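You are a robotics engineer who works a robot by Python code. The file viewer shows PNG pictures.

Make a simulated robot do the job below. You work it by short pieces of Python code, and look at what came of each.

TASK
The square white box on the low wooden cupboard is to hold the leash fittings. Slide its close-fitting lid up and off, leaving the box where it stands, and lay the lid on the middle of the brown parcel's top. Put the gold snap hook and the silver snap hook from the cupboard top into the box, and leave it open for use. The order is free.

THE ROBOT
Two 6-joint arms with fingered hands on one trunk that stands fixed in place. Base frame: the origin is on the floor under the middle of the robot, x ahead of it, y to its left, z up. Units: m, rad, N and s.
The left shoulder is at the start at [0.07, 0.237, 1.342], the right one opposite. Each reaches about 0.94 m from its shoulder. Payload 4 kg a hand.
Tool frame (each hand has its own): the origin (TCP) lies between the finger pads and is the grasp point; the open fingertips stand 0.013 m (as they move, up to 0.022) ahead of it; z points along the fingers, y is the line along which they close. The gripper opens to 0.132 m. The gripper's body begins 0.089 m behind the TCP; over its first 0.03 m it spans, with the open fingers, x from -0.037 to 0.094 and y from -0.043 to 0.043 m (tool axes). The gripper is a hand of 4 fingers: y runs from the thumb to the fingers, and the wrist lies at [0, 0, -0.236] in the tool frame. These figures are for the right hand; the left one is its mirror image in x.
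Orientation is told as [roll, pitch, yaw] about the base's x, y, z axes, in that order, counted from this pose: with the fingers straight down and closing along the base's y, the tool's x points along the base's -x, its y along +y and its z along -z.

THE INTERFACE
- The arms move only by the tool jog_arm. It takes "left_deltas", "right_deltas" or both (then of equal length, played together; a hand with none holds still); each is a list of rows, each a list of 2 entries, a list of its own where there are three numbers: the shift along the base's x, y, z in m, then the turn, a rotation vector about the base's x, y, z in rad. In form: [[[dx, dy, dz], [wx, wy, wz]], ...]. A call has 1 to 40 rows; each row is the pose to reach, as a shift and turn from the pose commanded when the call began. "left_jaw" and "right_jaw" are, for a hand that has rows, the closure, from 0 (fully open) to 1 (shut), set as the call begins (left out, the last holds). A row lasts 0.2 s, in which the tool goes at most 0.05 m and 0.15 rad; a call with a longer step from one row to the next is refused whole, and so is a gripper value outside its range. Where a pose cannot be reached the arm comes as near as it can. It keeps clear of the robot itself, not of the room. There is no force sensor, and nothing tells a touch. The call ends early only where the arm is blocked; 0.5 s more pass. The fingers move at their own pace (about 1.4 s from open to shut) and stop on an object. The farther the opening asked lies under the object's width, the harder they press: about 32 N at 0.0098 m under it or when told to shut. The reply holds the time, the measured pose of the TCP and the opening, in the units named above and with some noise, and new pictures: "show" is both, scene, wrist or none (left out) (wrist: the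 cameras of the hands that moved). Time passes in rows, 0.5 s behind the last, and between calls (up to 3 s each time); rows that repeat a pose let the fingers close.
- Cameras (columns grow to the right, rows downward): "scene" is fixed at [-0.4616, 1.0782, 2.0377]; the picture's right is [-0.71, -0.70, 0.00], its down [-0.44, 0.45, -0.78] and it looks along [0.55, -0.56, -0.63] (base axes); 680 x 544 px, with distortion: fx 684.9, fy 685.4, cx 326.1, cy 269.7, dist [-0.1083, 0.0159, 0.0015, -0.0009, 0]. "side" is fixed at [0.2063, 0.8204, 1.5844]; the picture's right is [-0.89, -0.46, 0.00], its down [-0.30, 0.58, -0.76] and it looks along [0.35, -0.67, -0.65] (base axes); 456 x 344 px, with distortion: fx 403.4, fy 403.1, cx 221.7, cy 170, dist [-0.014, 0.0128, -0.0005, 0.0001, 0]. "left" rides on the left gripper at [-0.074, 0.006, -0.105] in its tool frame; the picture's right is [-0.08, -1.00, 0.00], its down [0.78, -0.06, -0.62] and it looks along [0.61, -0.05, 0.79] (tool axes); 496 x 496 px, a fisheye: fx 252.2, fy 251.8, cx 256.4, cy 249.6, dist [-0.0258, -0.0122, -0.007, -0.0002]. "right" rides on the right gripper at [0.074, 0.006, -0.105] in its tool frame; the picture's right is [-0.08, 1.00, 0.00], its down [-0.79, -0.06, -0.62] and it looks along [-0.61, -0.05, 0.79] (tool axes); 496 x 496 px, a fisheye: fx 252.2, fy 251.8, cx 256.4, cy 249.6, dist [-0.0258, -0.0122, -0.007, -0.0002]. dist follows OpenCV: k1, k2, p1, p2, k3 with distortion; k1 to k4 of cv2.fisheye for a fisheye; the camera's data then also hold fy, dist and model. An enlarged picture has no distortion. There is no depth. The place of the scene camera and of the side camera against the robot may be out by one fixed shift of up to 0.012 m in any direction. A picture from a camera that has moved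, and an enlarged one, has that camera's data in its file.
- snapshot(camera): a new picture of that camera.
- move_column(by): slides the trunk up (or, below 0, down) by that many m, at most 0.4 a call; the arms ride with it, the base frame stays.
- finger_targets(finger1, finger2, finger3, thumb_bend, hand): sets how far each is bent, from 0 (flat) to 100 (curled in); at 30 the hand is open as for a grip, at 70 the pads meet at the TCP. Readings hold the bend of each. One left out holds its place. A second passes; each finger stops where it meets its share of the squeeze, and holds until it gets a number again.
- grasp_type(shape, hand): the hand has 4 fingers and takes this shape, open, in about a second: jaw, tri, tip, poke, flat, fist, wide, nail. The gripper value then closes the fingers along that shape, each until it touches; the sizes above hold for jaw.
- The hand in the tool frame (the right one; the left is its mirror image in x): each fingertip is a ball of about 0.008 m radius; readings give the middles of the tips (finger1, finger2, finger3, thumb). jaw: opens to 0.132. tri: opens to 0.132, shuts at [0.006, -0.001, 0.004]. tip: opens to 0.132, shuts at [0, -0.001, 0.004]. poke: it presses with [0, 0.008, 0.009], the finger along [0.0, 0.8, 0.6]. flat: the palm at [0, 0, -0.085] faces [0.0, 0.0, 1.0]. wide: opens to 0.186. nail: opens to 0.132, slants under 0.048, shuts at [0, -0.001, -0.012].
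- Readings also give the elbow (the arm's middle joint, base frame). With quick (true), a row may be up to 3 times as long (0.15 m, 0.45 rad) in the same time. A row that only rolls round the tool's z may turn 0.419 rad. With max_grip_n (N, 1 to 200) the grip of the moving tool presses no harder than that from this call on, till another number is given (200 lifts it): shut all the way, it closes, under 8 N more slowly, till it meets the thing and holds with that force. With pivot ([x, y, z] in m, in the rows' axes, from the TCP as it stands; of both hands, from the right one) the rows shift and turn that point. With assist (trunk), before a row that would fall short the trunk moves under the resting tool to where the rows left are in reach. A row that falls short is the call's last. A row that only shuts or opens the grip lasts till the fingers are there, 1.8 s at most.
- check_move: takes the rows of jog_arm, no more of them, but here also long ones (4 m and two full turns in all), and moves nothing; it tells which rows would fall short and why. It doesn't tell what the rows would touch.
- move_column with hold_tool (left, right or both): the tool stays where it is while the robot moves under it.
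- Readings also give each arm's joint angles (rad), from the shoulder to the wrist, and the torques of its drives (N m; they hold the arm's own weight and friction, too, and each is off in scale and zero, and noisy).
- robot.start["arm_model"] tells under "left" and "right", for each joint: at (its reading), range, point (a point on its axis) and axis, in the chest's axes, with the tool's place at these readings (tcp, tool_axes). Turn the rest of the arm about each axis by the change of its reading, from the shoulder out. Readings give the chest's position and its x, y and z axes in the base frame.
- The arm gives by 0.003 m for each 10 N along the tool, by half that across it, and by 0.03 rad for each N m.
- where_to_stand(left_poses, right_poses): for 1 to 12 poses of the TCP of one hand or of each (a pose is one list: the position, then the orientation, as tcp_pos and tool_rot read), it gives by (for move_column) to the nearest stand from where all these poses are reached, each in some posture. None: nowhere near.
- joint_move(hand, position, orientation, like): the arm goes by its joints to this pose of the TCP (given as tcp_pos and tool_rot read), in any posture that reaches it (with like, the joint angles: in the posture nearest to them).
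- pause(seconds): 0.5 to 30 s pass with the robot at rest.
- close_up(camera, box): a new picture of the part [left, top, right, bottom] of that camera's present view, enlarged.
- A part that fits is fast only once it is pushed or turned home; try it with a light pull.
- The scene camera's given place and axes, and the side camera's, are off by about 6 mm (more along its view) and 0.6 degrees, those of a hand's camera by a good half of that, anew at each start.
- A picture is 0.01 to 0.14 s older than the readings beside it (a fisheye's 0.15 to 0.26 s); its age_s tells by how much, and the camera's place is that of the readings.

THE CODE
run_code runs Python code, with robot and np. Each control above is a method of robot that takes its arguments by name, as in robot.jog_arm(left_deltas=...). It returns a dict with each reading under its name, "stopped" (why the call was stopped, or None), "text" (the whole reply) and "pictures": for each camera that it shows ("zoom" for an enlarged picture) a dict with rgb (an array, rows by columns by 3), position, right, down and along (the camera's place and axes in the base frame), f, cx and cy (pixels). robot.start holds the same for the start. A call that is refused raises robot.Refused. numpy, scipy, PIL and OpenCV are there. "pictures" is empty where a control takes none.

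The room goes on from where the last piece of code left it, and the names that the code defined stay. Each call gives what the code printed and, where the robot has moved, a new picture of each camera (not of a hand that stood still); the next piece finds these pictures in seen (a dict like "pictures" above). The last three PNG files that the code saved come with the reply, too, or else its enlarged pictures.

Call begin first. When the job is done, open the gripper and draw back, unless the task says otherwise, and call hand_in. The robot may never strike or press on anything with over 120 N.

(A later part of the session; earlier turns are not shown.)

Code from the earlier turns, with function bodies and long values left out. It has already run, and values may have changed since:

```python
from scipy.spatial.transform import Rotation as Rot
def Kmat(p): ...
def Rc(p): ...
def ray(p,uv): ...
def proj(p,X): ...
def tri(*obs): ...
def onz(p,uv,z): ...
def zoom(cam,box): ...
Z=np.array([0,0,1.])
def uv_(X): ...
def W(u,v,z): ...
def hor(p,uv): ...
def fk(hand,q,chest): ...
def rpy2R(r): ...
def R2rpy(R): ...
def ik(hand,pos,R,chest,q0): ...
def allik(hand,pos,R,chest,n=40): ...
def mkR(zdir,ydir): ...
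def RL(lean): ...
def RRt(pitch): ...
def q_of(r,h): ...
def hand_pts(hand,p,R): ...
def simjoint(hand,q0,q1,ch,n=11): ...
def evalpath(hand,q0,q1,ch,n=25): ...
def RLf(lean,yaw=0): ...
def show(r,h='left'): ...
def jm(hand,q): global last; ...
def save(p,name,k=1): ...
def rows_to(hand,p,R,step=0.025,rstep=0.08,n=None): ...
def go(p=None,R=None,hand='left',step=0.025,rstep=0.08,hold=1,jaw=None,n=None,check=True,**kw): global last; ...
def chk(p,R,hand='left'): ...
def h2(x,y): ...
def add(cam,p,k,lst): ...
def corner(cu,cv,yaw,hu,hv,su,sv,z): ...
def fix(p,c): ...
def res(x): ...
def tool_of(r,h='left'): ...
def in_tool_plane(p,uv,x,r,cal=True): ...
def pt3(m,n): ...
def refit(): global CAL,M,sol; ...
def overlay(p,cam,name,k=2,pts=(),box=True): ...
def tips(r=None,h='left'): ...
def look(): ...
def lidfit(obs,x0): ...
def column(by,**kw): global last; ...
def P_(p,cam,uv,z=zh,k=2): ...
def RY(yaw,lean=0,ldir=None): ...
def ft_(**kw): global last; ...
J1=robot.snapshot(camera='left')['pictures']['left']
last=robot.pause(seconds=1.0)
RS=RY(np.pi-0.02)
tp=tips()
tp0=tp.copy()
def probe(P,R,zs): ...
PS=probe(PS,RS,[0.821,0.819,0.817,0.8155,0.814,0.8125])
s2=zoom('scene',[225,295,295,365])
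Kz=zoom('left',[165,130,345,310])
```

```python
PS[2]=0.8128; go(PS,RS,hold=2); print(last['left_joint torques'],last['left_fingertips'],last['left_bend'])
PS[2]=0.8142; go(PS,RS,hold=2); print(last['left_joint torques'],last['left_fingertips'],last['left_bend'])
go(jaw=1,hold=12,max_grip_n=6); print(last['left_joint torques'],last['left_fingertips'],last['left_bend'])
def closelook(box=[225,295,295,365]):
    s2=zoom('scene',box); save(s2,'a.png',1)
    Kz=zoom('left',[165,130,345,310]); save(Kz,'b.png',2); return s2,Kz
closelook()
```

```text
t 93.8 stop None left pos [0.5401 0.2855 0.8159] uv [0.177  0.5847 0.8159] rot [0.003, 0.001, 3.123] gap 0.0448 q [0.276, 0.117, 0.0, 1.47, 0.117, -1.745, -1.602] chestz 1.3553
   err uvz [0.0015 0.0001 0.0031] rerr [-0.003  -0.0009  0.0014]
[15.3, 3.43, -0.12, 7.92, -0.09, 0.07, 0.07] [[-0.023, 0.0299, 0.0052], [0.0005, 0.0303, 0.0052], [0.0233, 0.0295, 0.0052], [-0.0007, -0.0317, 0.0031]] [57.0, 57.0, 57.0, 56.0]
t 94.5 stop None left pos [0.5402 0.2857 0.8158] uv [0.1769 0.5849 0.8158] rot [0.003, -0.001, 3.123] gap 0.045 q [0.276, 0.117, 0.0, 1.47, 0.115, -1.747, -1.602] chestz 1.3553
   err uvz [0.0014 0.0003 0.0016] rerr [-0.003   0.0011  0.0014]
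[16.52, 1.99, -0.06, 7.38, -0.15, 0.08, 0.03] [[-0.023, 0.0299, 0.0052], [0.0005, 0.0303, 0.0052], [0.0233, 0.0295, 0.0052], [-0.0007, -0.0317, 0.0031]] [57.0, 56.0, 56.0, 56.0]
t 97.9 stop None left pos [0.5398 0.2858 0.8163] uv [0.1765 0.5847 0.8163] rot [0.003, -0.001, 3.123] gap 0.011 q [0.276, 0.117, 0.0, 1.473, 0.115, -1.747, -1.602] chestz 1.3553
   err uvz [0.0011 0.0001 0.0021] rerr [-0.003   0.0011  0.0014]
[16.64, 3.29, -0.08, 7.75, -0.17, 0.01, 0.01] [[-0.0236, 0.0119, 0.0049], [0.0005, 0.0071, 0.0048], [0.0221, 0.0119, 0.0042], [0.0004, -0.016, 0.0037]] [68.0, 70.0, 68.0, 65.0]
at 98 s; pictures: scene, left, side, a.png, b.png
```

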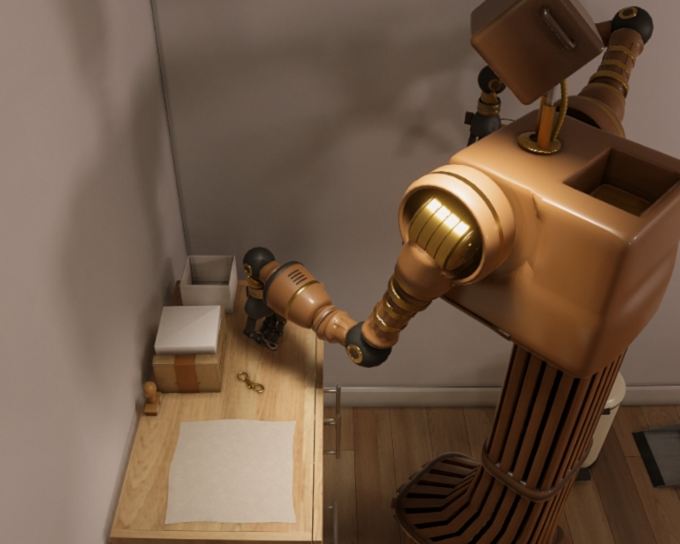

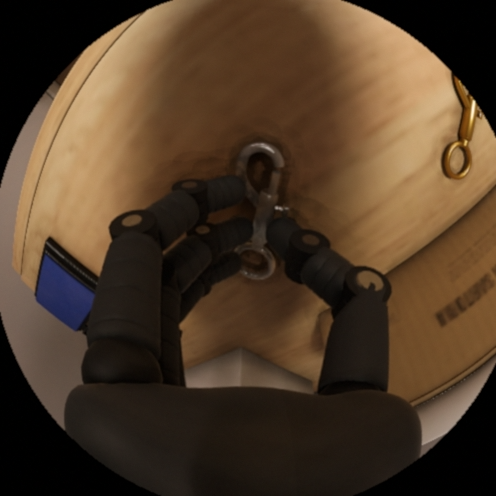

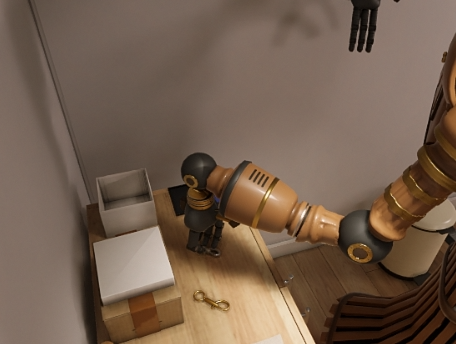

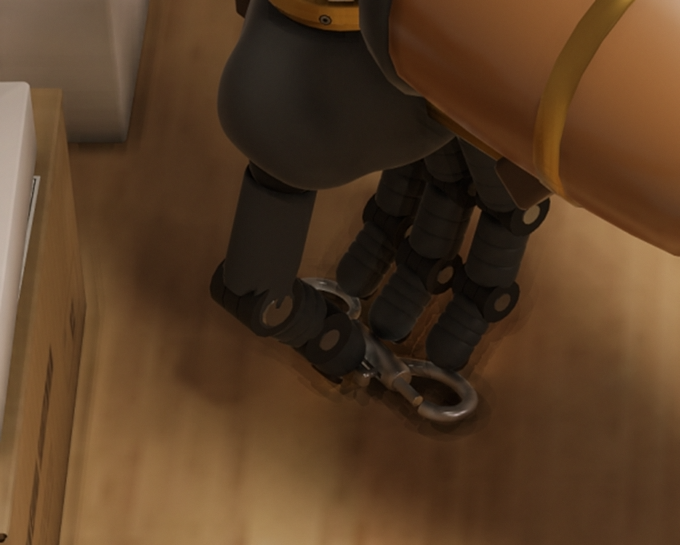

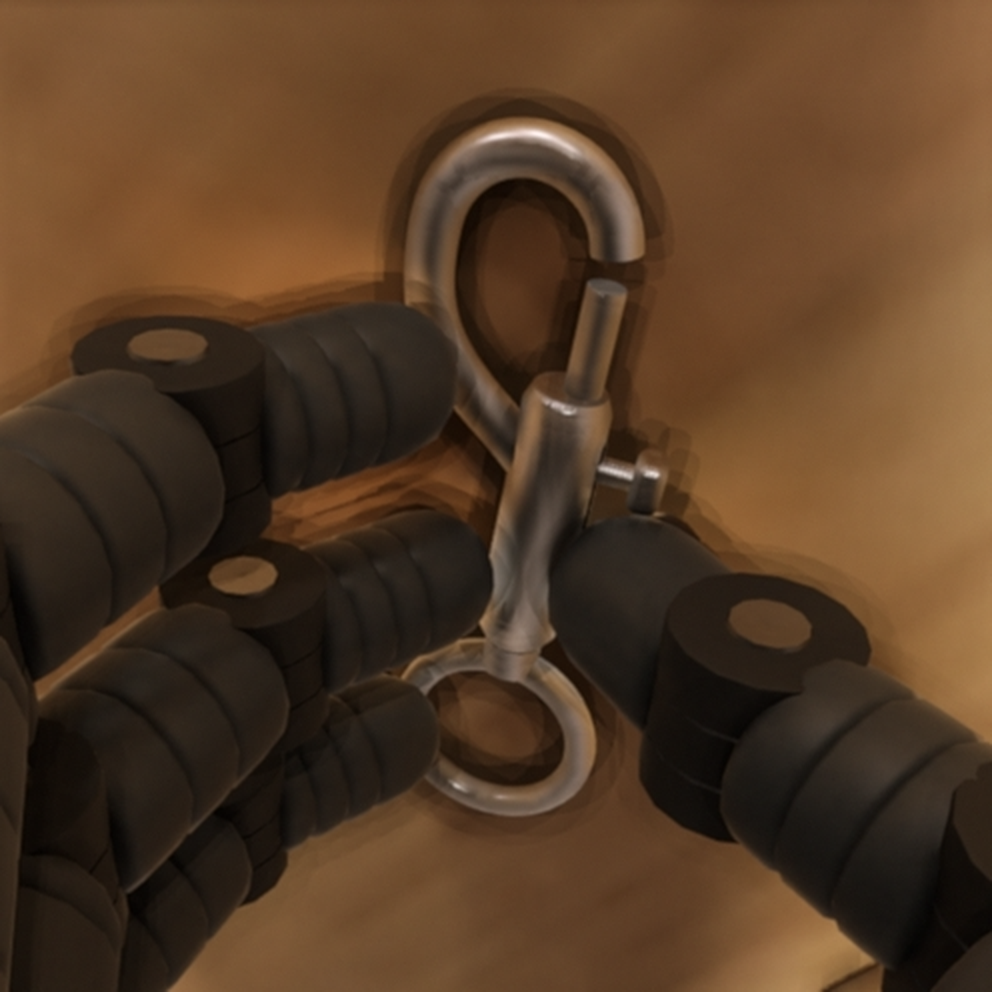

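```python
go(PS+Z*0.012,RS,step=0.002,hold=6); print(last['left_fingertips'],last['left_bend'])
closelook()
```

```text
t 100.6 stop None left pos [0.5389 0.2846 0.8265] uv [0.1768 0.5832 0.8265] rot [0.001, -0.001, 3.123] gap 0.0004 q [0.278, 0.119, 0.0, 1.504, 0.117, -1.782, -1.599] chestz 1.3553
   err uvz [ 0.0013 -0.0014  0.0003] rerr [-0.001   0.001   0.0014]
[[-0.0231, 0.001, 0.0046], [-0.0002, 0.0062, 0.0069], [0.0228, 0.0024, 0.0036], [0.0006, -0.0079, 0.0032]] [73.0, 70.0, 73.0, 70.0]
at 101 s; pictures: scene, left, side, a.png, b.png
```

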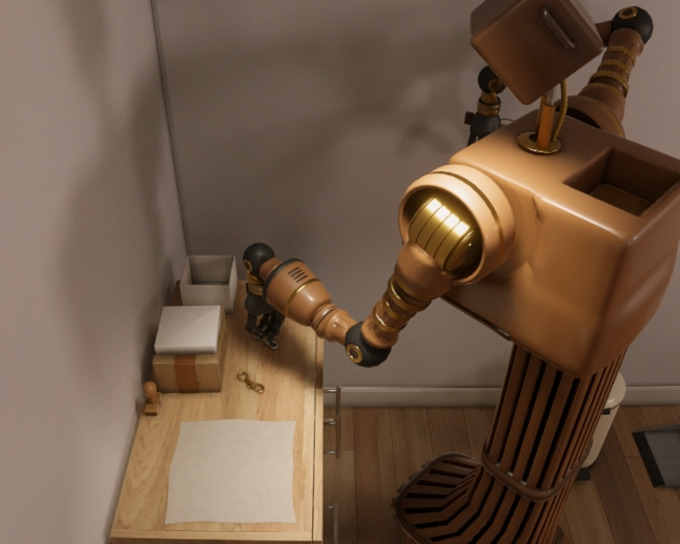

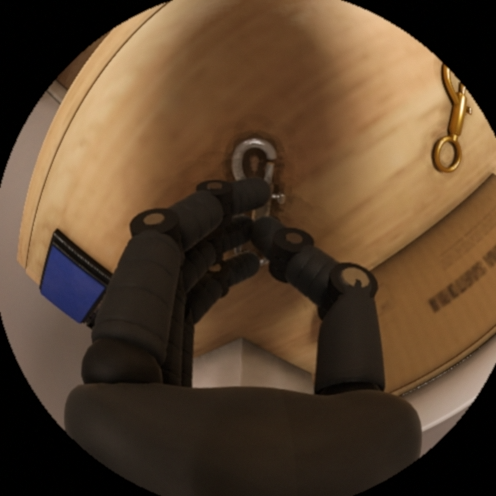

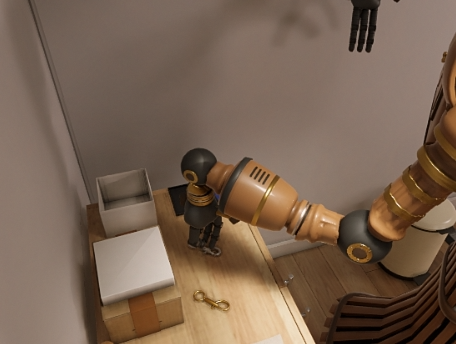

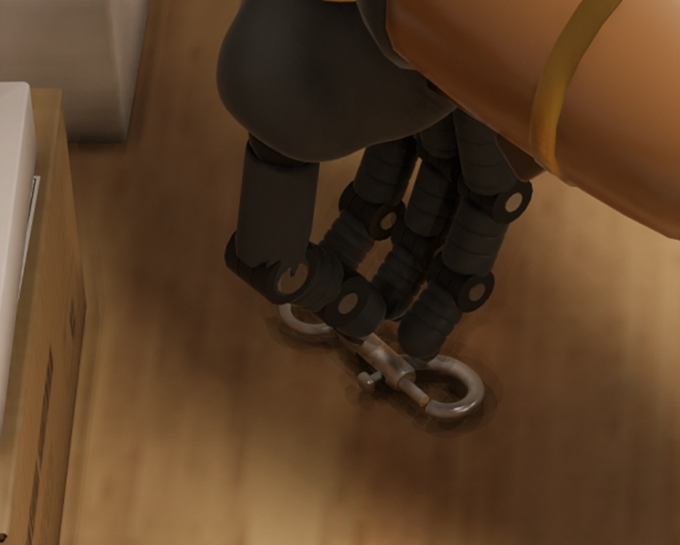

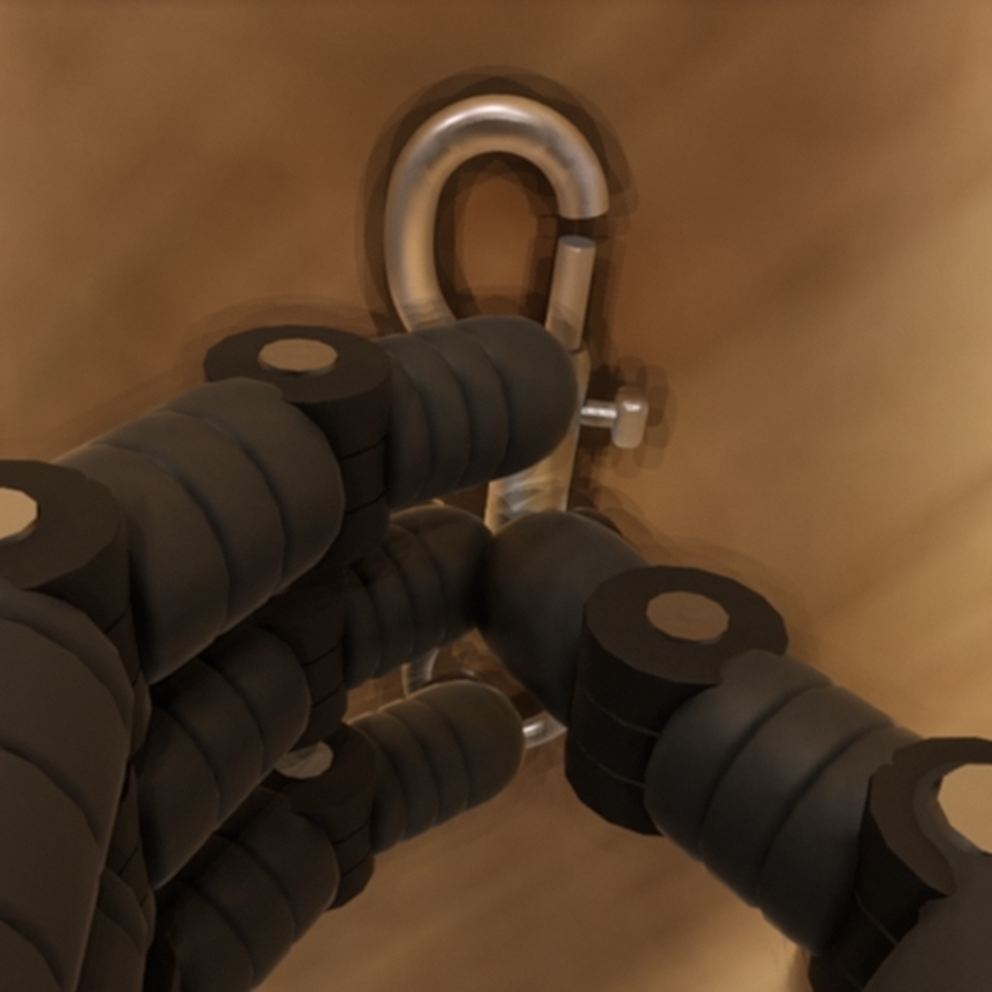

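```python
go(PS+Z*0.025,RS,step=0.005,hold=0)
go(jaw=0.7,hold=6,max_grip_n=10); print(last['left_fingertips'],last['left_bend'])
ft_(finger2=66,thumb_bend=66)
ft_(finger2=70,thumb_bend=70)
ft_(finger2=62,thumb_bend=62)
last=robot.pause(seconds=0.5); print(last['left_fingertips'],last['left_bend'])
s2,Kz=closelook()
```

```text
t 101.6 stop None left pos [0.5389 0.2858 0.8402] uv [0.1759 0.5841 0.8402] rot [0.001, -0.001, 3.123] gap 0.0004 q [0.283, 0.124, 0.0, 1.538, 0.124, -1.819, -1.593] chestz 1.3553
   err uvz [ 0.0004 -0.0006  0.001 ] rerr [-0.001   0.001   0.0014]
t 104.0 stop None left pos [0.5389 0.2857 0.8399] uv [0.176  0.584  0.8399] rot [0.001, -0.001, 3.123] gap 0.0385 q [0.283, 0.124, 0.0, 1.536, 0.124, -1.819, -1.595] chestz 1.3553
   err uvz [ 0.0005 -0.0006  0.0007] rerr [-0.001   0.001   0.0014]
[[-0.0232, 0.0269, 0.0054], [-0.0008, 0.0281, 0.0042], [0.0239, 0.0282, 0.0049], [0.0008, -0.0296, 0.0045]] [58.0, 58.0, 58.0, 58.0]
None gap 0.035 fingers [58.0, 65.0, 58.0, 66.0] [[-0.0232, 0.0269, 0.0054], [0.0004, 0.0154, 0.0055], [0.0239, 0.0282, 0.0049], [0.0004, -0.0169, 0.0038]]
None gap 0.0289 fingers [58.0, 70.0, 58.0, 70.0] [[-0.0232, 0.0269, 0.0054], [-0.0005, 0.0072, 0.0047], [0.0239, 0.0282, 0.0049], [-0.0002, -0.0101, 0.004]]
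None gap 0.04 fingers [58.0, 65.0, 58.0, 63.0] [[-0.0232, 0.0269, 0.0054], [0.0008, 0.0172, 0.0055], [0.0239, 0.0282, 0.0049], [0.0004, -0.0235, 0.0044]]
[[-0.0232, 0.0269, 0.0054], [0.0007, 0.0205, 0.0048], [0.0239, 0.0282, 0.0049], [0.0004, -0.0235, 0.0044]] [58.0, 62.0, 58.0, 62.0]
at 108 s; pictures: scene, left, side, a.png, b.png
```

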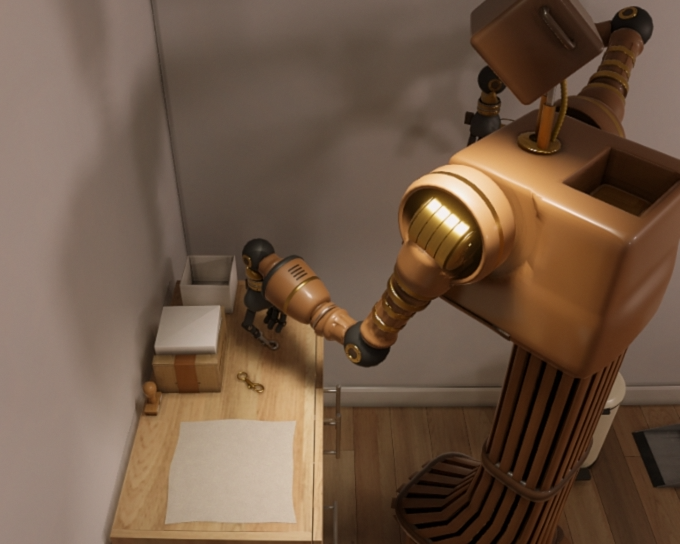

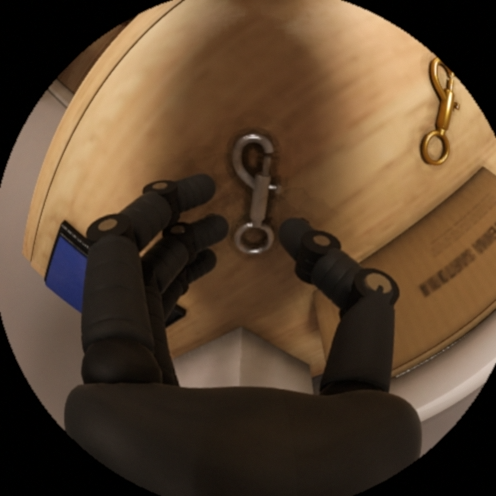

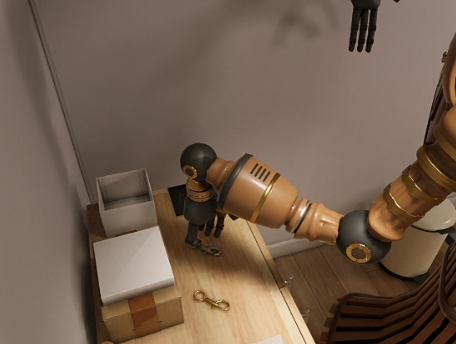

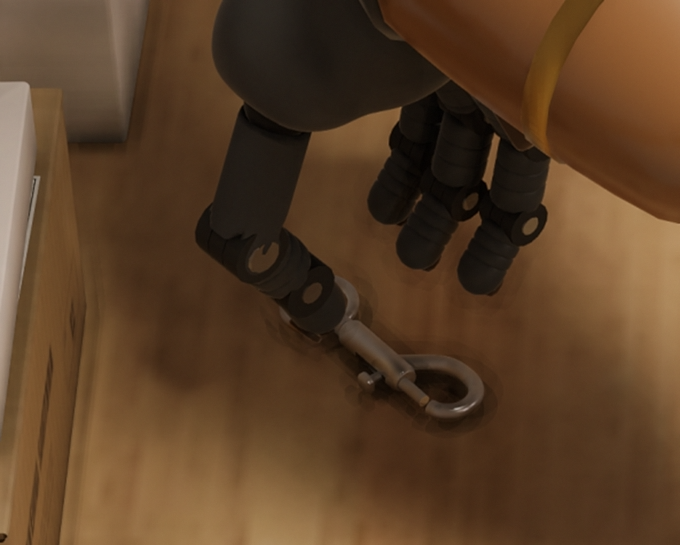

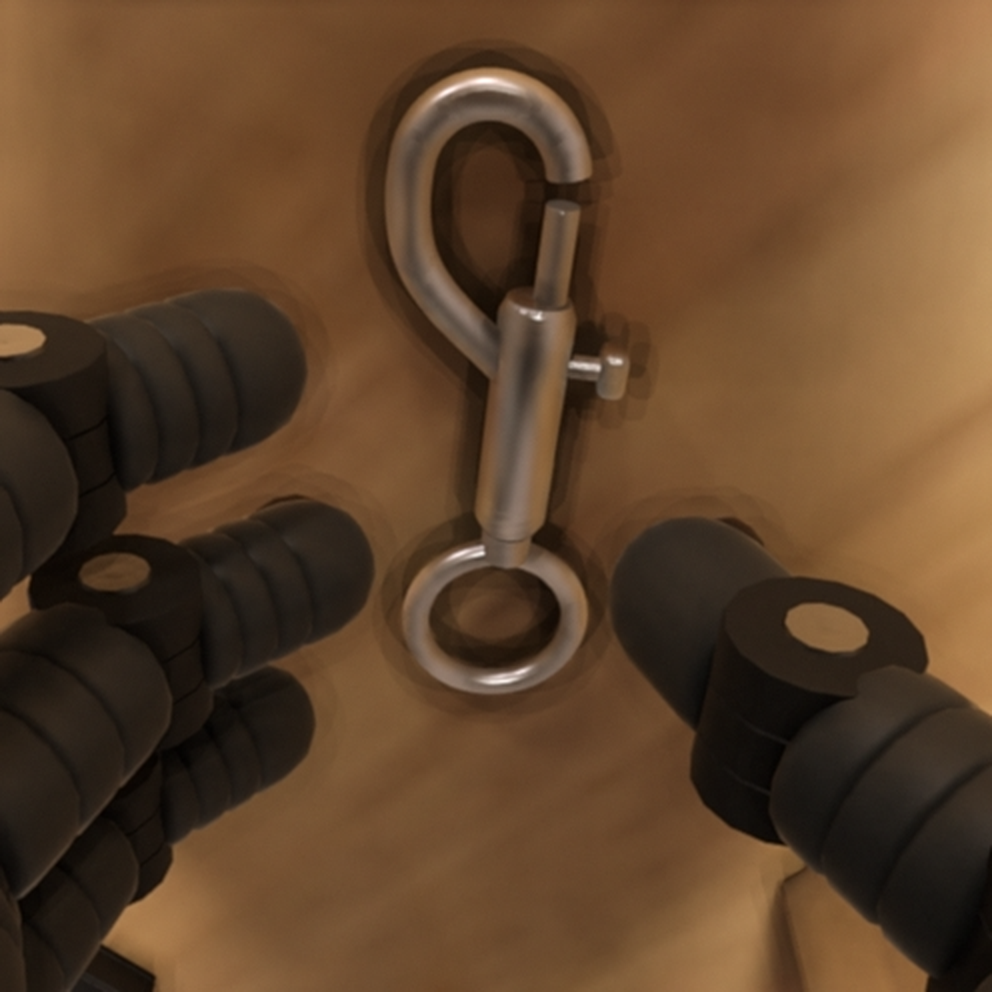

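```python
b0=P_(Kz,'left',(509,525),0.8065); b1=P_(Kz,'left',(538,305),0.8065); kn=P_(Kz,'left',(614,372),0.8065); print(b0,b1,kn)
ax=(b0-b1)/np.linalg.norm(b0-b1); yaw=np.arctan2(ax[1],ax[0]); print('yaw',yaw)
c=b0-ax*0.0115; print('grip at',c)
ft_(finger1=55,finger3=55,finger2=63,thumb_bend=63)
RS=Rot.from_rotvec(ax*-0.035).as_matrix()@RY(np.pi+yaw)
PS=c-RS@np.array([0,-0.0005,0]); PS[2]=0.826
go(PS,RS,step=0.004,hold=2)
PS[2]=0.8148; go(PS,RS,step=0.002,hold=3); print(tips(),last['left_joint torques'])
s2,Kz=closelook()
```

```text
[0.5476 0.2908 0.8065] [0.5171 0.2925 0.8065] [0.525  0.3024 0.8065]
yaw -0.05603356169458365
grip at [0.5361 0.2914 0.8065]
None gap 0.0431 fingers [55.0, 63.0, 55.0, 63.0] [[-0.0236, 0.0319, 0.0053], [0.0, 0.0207, 0.0052], [0.023, 0.0322, 0.0046], [-0.0002, -0.0212, 0.0044]]
t 110.1 stop None left pos [0.5363 0.2903 0.8279] uv [0.1709 0.5854 0.8279] rot [0.039, 0.001, 3.085] gap 0.0431 q [0.276, 0.154, 0.0, 1.504, 0.19, -1.784, -1.628] chestz 1.3553
   err uvz [ 0.0006 -0.0002  0.0019] rerr [-0.004  -0.0008 -0.0006]
t 112.1 stop None left pos [0.5362 0.2908 0.8147] uv [0.1705 0.5857 0.8147] rot [0.039, 0.001, 3.087] gap 0.0431 q [0.271, 0.15, 0.0, 1.477, 0.185, -1.751, -1.634] chestz 1.3553
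   err uvz [ 0.0002  0.     -0.0001] rerr [-0.004  -0.0008  0.0014]
[[0.5109 0.2601 0.8106]
 [0.5351 0.2699 0.8103]
 [0.5574 0.2572 0.8114]
 [0.5372 0.3118 0.8095]] [16.2, 3.31, 0.12, 7.74, -0.1, 0.03, 0.09]
at 112 s; pictures: scene, left, side, a.png, b.png
```

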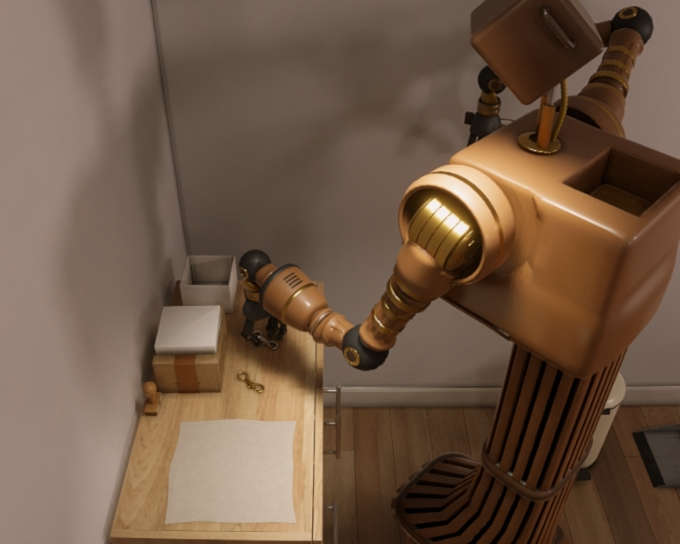

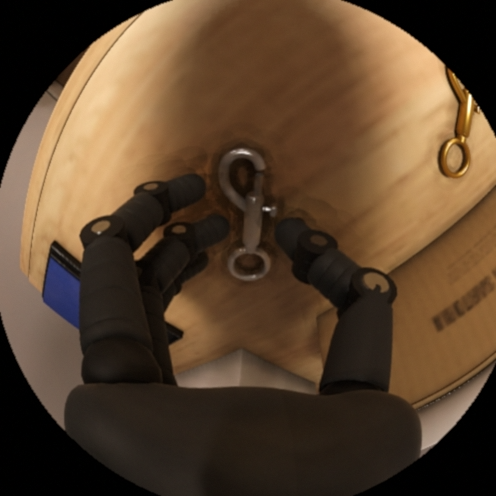

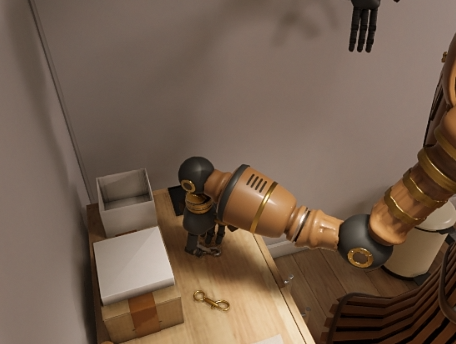

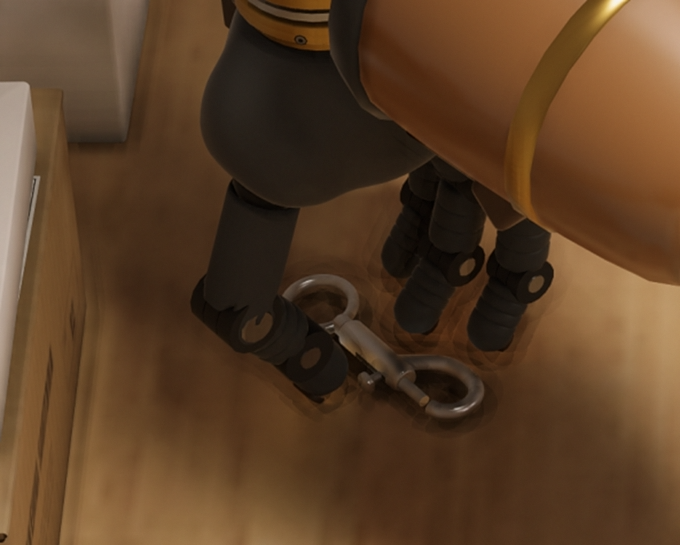

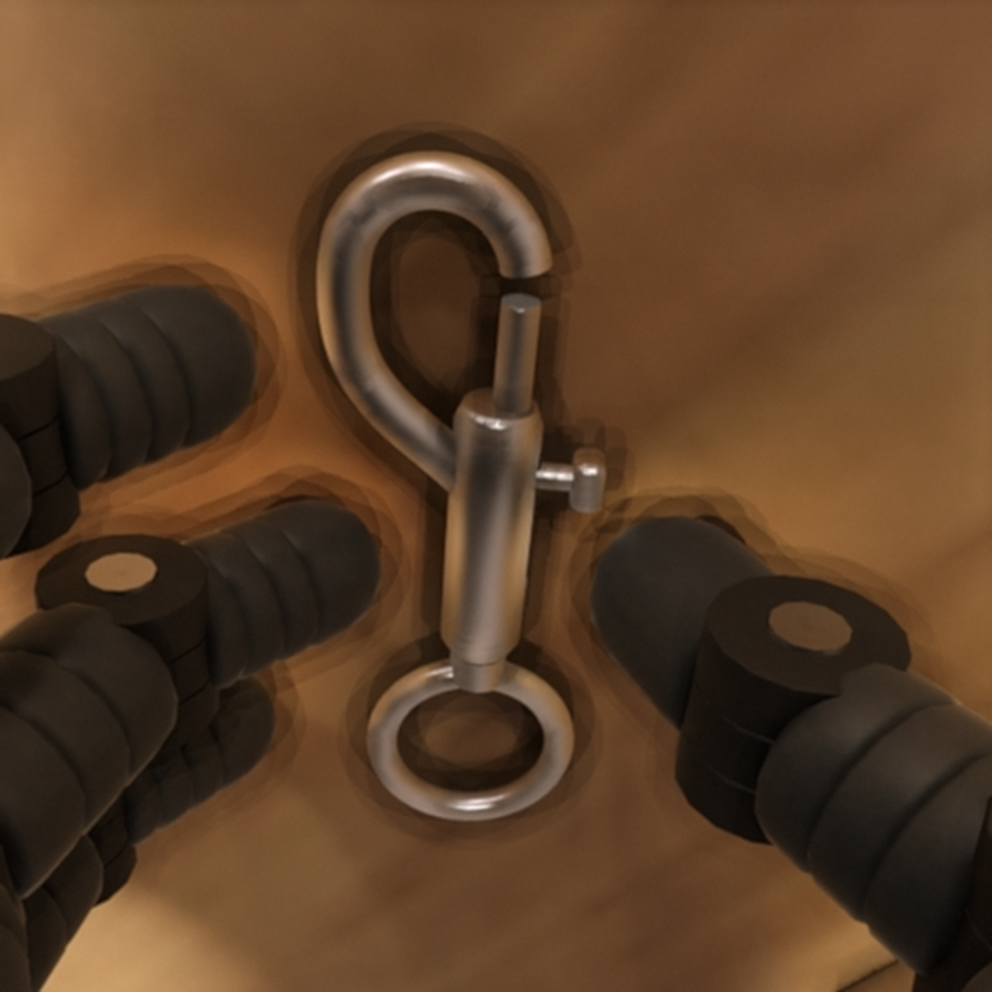

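```python
PS=PS+ax*0.0008; PS[2]=0.8142; go(PS,RS,hold=1)
ft_(finger2=74,thumb_bend=74); last=robot.pause(seconds=1.0); print(last['left_fingertips'],last['left_bend'],last['left_tcp_pos'])
Kz=zoom('left',[165,130,345,310]); save(Kz,'c.png',1)
go(PS+Z*0.012,RS,step=0.002,hold=6); print(last['left_fingertips'],last['left_bend'])
s2,Kz=closelook()
```

```text
t 112.9 stop None left pos [0.5362 0.2907 0.8146] uv [0.1705 0.5856 0.8146] rot [0.039, 0.001, 3.085] gap 0.0433 q [0.271, 0.15, 0.0, 1.477, 0.185, -1.751, -1.634] chestz 1.3553
   err uvz [-0.0003 -0.0006  0.0004] rerr [-0.004  -0.0008 -0.0006]
None gap 0.031 fingers [55.0, 67.0, 55.0, 71.0] [[-0.0236, 0.0319, 0.0053], [-0.0005, 0.0134, 0.0043], [0.023, 0.0322, 0.0046], [0.0002, -0.0082, 0.0023]]
[[-0.0236, 0.0319, 0.0053], [-0.0005, 0.0134, 0.0043], [0.023, 0.0322, 0.0046], [0.0006, -0.0072, 0.0035]] [55.0, 67.0, 55.0, 71.0] [0.5363, 0.29, 0.8169]
t 117.8 stop None left pos [0.5367 0.2898 0.827 ] uv [0.1715 0.5853 0.827 ] rot [0.039, 0.001, 3.087] gap 0.0268 q [0.276, 0.152, 0.0, 1.503, 0.188, -1.78, -1.628] chestz 1.3553
   err uvz [ 0.0006 -0.0008  0.0008] rerr [-0.004  -0.0008  0.0014]
[[-0.0236, 0.0319, 0.0053], [-0.0001, 0.011, 0.0041], [0.023, 0.0322, 0.0046], [0.0, -0.0026, 0.0016]] [55.0, 69.0, 55.0, 70.0]
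at 118 s; pictures: scene, left, side, c.png, a.png, b.png
```

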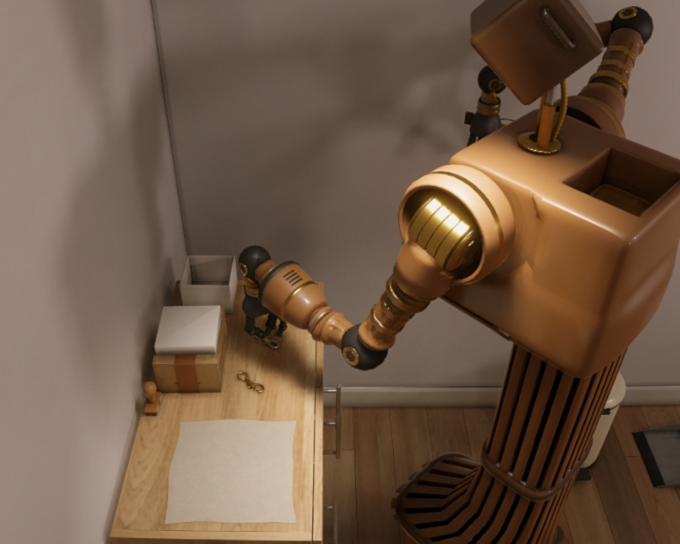

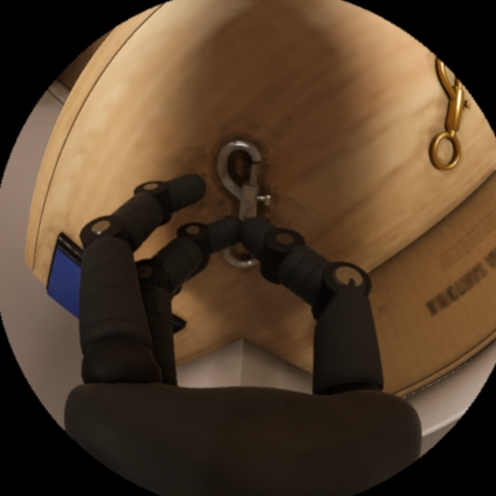

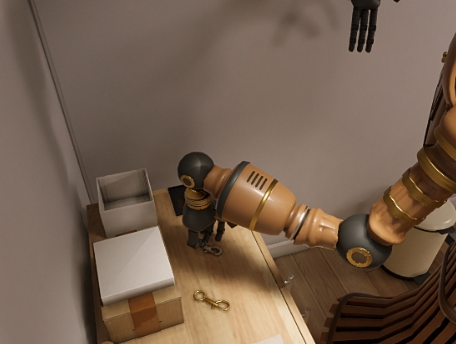

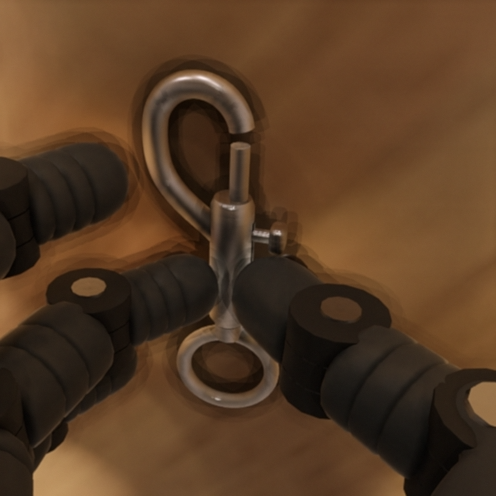

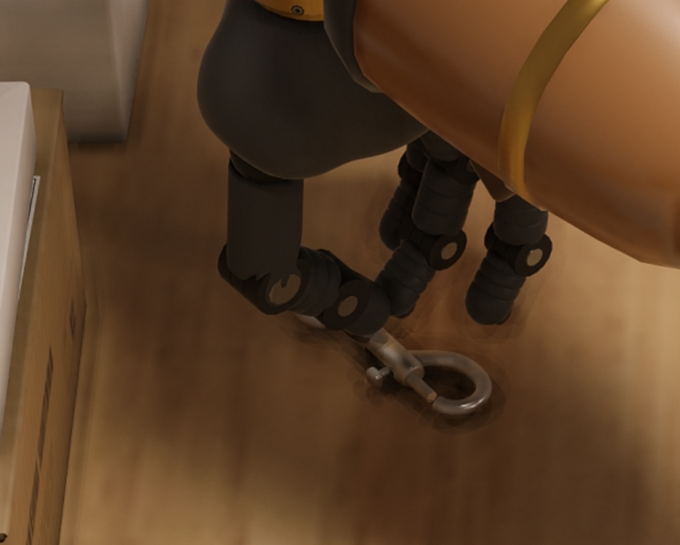

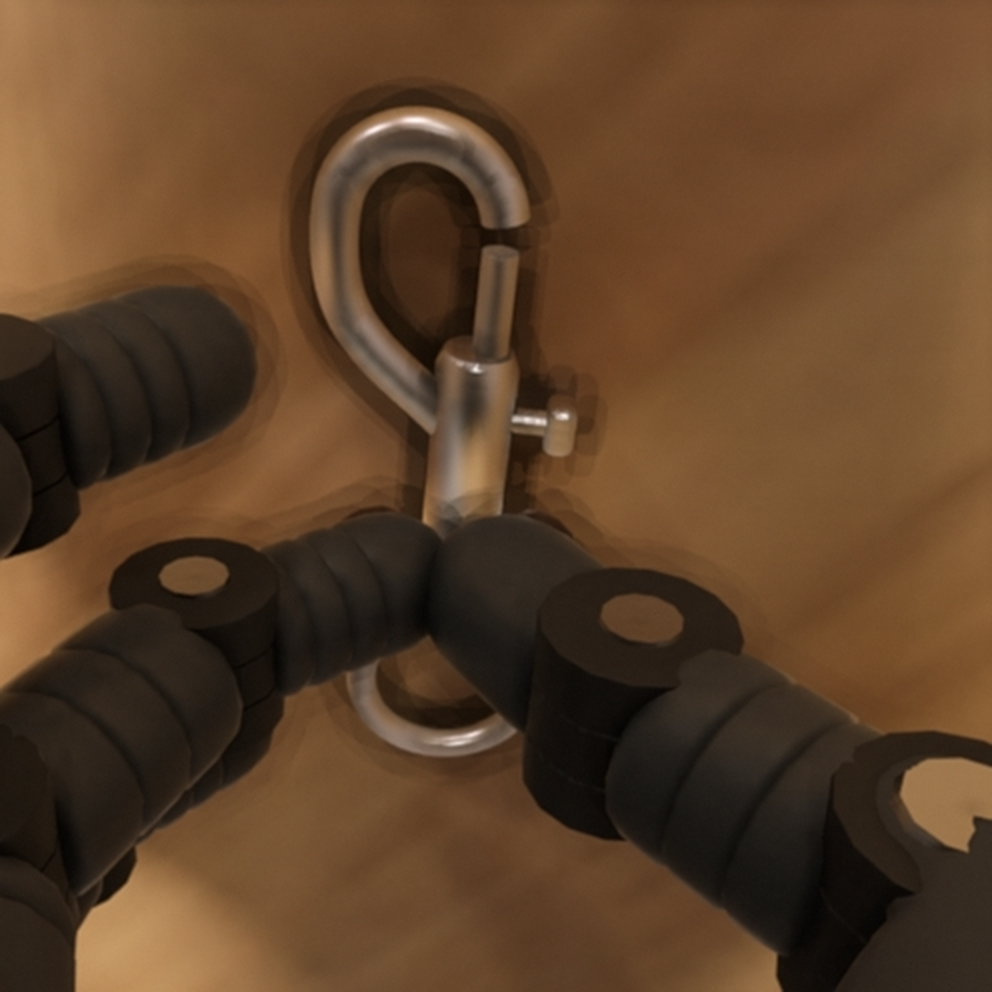

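```python
RS=RY(np.pi+yaw); PA=PS.copy(); PA[2]=0.86
go(PA,RS,step=0.008,hold=0,max_grip_n=30)
last=robot.grasp_type(shape='nail',hand='left')
go(jaw=0.93,hold=10); print(last['left_fingertips'],last['left_bend'])
go(hold=0,max_grip_n=8)
ft_(finger1=60,finger3=60); last=robot.pause(seconds=3); print(last['left_fingertips'],last['left_bend'])
N1=robot.snapshot(camera='left')['pictures']['left']; rN1=last; overlay(N1,'left','a.png',pts=tips(),box=False)
ft_(finger2=63,thumb_bend=63); last=robot.pause(seconds=1); print(last['left_fingertips'],last['left_bend'])
N2=robot.snapshot(camera='left')['pictures']['left']; rN2=last; overlay(N2,'left','b.png',pts=tips(),box=False)
```

```text
t 119.1 stop None left pos [0.5364 0.2896 0.8613] uv [0.1715 0.585  0.8613] rot [0.002, 0.001, 3.085] gap 0.0268 q [0.288, 0.14, 0.0, 1.588, 0.143, -1.874, -1.623] chestz 1.3553
   err uvz [ 0.0006 -0.0012  0.0013] rerr [-0.0021 -0.0009 -0.0006]
t 124.8 stop None left pos [0.5357 0.2888 0.86  ] uv [0.1715 0.5839 0.86  ] rot [0.002, -0.001, 3.085] gap 0.0097 q [0.288, 0.14, 0.0, 1.587, 0.143, -1.874, -1.623] chestz 1.3553
   err uvz [ 0.0007 -0.0023  0.    ] rerr [-0.0019  0.0011 -0.0006]
[[-0.023, 0.101, -0.0116], [0.0, 0.0122, -0.0104], [0.0237, 0.1007, -0.0115], [-0.0002, -0.0152, -0.0121]] [1.0, 73.0, 2.0, 57.0]
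t 125.1 stop None left pos [0.5358 0.2888 0.8601] uv [0.1716 0.584  0.8601] rot [0.002, -0.001, 3.085] gap 0.0097 q [0.288, 0.14, 0.0, 1.587, 0.143, -1.874, -1.623] chestz 1.3553
   err uvz [ 0.0007 -0.0022  0.0001] rerr [-0.0019  0.0011 -0.0006]
None gap 0.0898 fingers [17.0, 73.0, 23.0, 57.0] [[-0.0233, 0.0871, 0.0002], [0.0, 0.0122, -0.0104], [0.0229, 0.0808, 0.0028], [-0.0002, -0.0152, -0.0121]]
[[-0.0221, 0.0697, 0.0088], [0.0, 0.0122, -0.0104], [0.0231, 0.0445, 0.0116], [-0.0003, -0.0143, -0.0126]] [31.0, 73.0, 47.0, 54.0]
None gap 0.07 fingers [31.0, 74.0, 48.0, 63.0] [[-0.0221, 0.0697, 0.0088], [-0.0002, 0.0061, -0.0076], [0.0229, 0.0427, 0.0113], [0.0008, -0.0109, -0.0051]]
[[-0.0221, 0.0697, 0.0088], [-0.0001, 0.01, -0.003], [0.0229, 0.0427, 0.0113], [-0.0008, -0.02, 0.0027]] [31.0, 71.0, 48.0, 63.0]
at 132 s; pictures: scene, left, side, a.png, b.png
```

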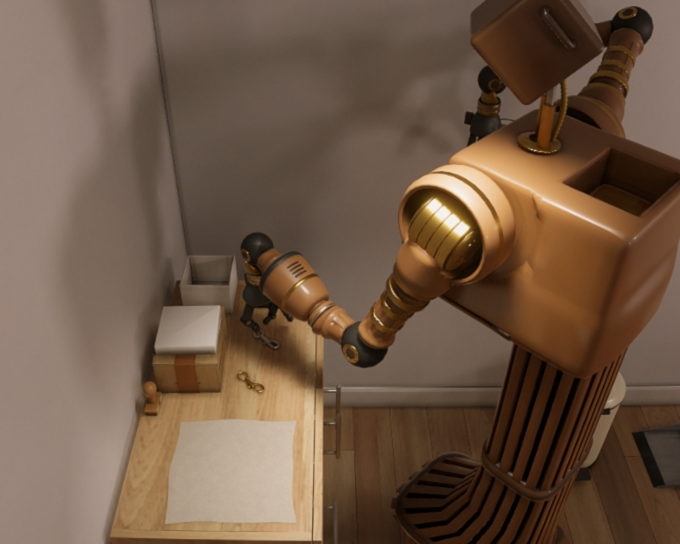

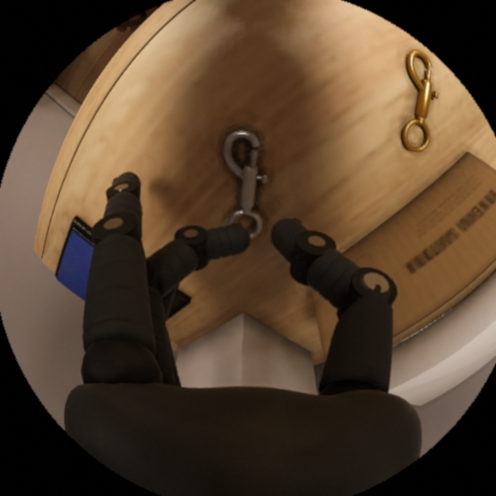

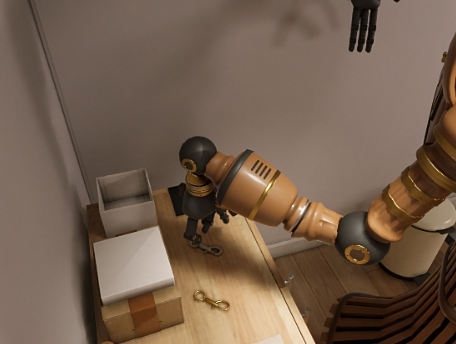

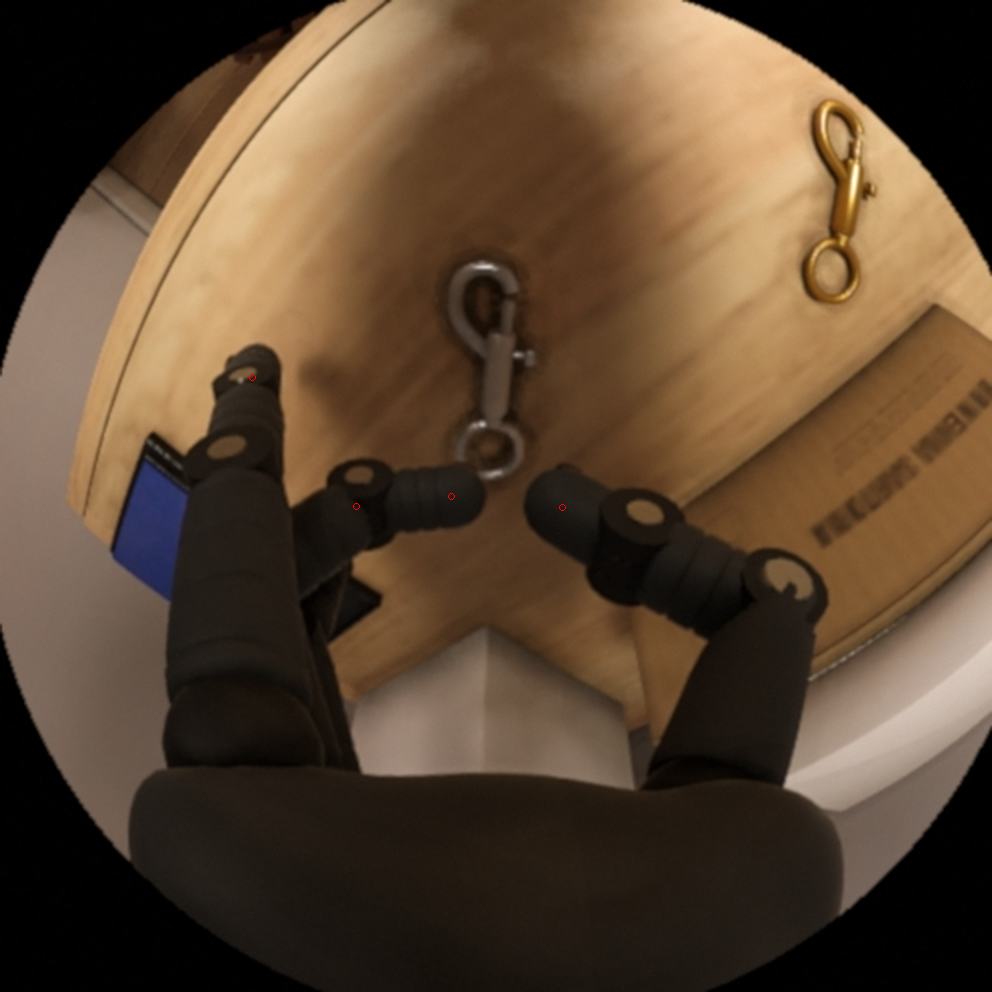

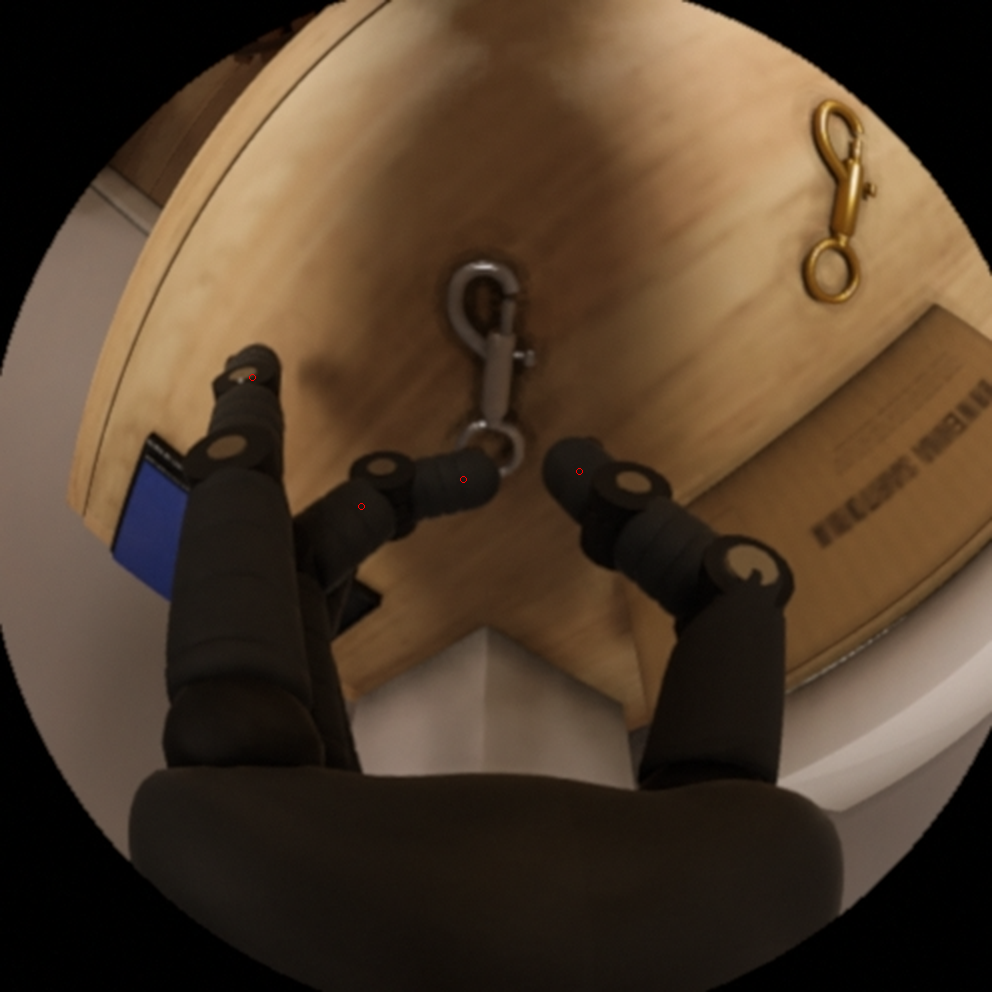

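```python
for n,uv,x in [('th dist',(645,512),-0.010),('th mid',(787,578),-0.011),('th mid outer',(828,595),-0.009),('f2 dist',(360,474),-0.009)]: print(n,in_tool_plane(N1,h2(*uv),x,rN1))
go(hold=0,max_grip_n=30)
last=robot.grasp_type(shape='nail',hand='left')
go(jaw=0.93,hold=10); print(last['left_fingertips'],last['left_bend'])
go(hold=0,max_grip_n=5)
ft_(finger1=62,finger3=62)
for i in range(4):
    last=robot.pause(seconds=3); print(last['left_fingertips'],last['left_bend'])
N1=robot.snapshot(camera='left')['pictures']['left']; rN1=last; overlay(N1,'left','a.png',pts=tips(),box=False)
```

```text
th dist [-0.01   -0.0303 -0.0248]
th mid [-0.011  -0.0575 -0.0451]
th mid outer [-0.009  -0.0686 -0.0484]
f2 dist [-0.009   0.0327 -0.0158]
t 132.4 stop None left pos [0.5357 0.2888 0.8601] uv [0.1715 0.5839 0.8601] rot [0.002, -0.001, 3.085] gap 0.0695 q [0.288, 0.14, 0.0, 1.587, 0.143, -1.874, -1.623] chestz 1.3553
   err uvz [ 0.0007 -0.0023  0.0001] rerr [-0.0019  0.0011 -0.0006]
t 138.0 stop None left pos [0.5358 0.2888 0.8601] uv [0.1716 0.584  0.8601] rot [0.002, -0.001, 3.085] gap 0.009 q [0.288, 0.14, 0.0, 1.587, 0.143, -1.874, -1.623] chestz 1.3553
   err uvz [ 0.0007 -0.0022  0.0001] rerr [-0.0019  0.0011 -0.0006]
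[[-0.0234, 0.101, -0.0107], [0.0002, 0.0118, -0.011], [0.0231, 0.1019, -0.0116], [-0.0001, -0.0157, -0.013]] [2.0, 72.0, 1.0, 57.0]
t 138.3 stop None left pos [0.5357 0.2888 0.8601] uv [0.1715 0.5839 0.8601] rot [0.002, -0.001, 3.085] gap 0.009 q [0.288, 0.14, 0.0, 1.587, 0.143, -1.874, -1.623] chestz 1.3553
   err uvz [ 0.0007 -0.0023  0.0001] rerr [-0.0019  0.0011 -0.0006]
None gap 0.0923 fingers [14.0, 72.0, 15.0, 57.0] [[-0.0226, 0.09, -0.0022], [0.0002, 0.0118, -0.011], [0.0227, 0.09, -0.0029], [-0.0001, -0.0157, -0.013]]
[[-0.0229, 0.0584, 0.0134], [0.0002, 0.0118, -0.011], [0.0224, 0.0547, 0.0108], [0.0001, -0.0144, -0.0109]] [37.0, 72.0, 41.0, 54.0]
[[-0.0235, 0.0582, 0.0112], [0.0002, 0.0118, -0.011], [0.0227, 0.0363, 0.0115], [0.0001, -0.0144, -0.0109]] [38.0, 72.0, 51.0, 54.0]
[[-0.0238, 0.0464, 0.0134], [0.0002, 0.0118, -0.011], [0.0227, 0.0363, 0.0115], [0.0001, -0.0144, -0.0109]] [45.0, 72.0, 51.0, 54.0]
[[-0.0228, 0.0425, 0.0132], [0.0002, 0.0118, -0.011], [0.0227, 0.0363, 0.0115], [0.0001, -0.0144, -0.0109]] [47.0, 72.0, 51.0, 54.0]
at 152 s; pictures: scene, left, side, a.png
```

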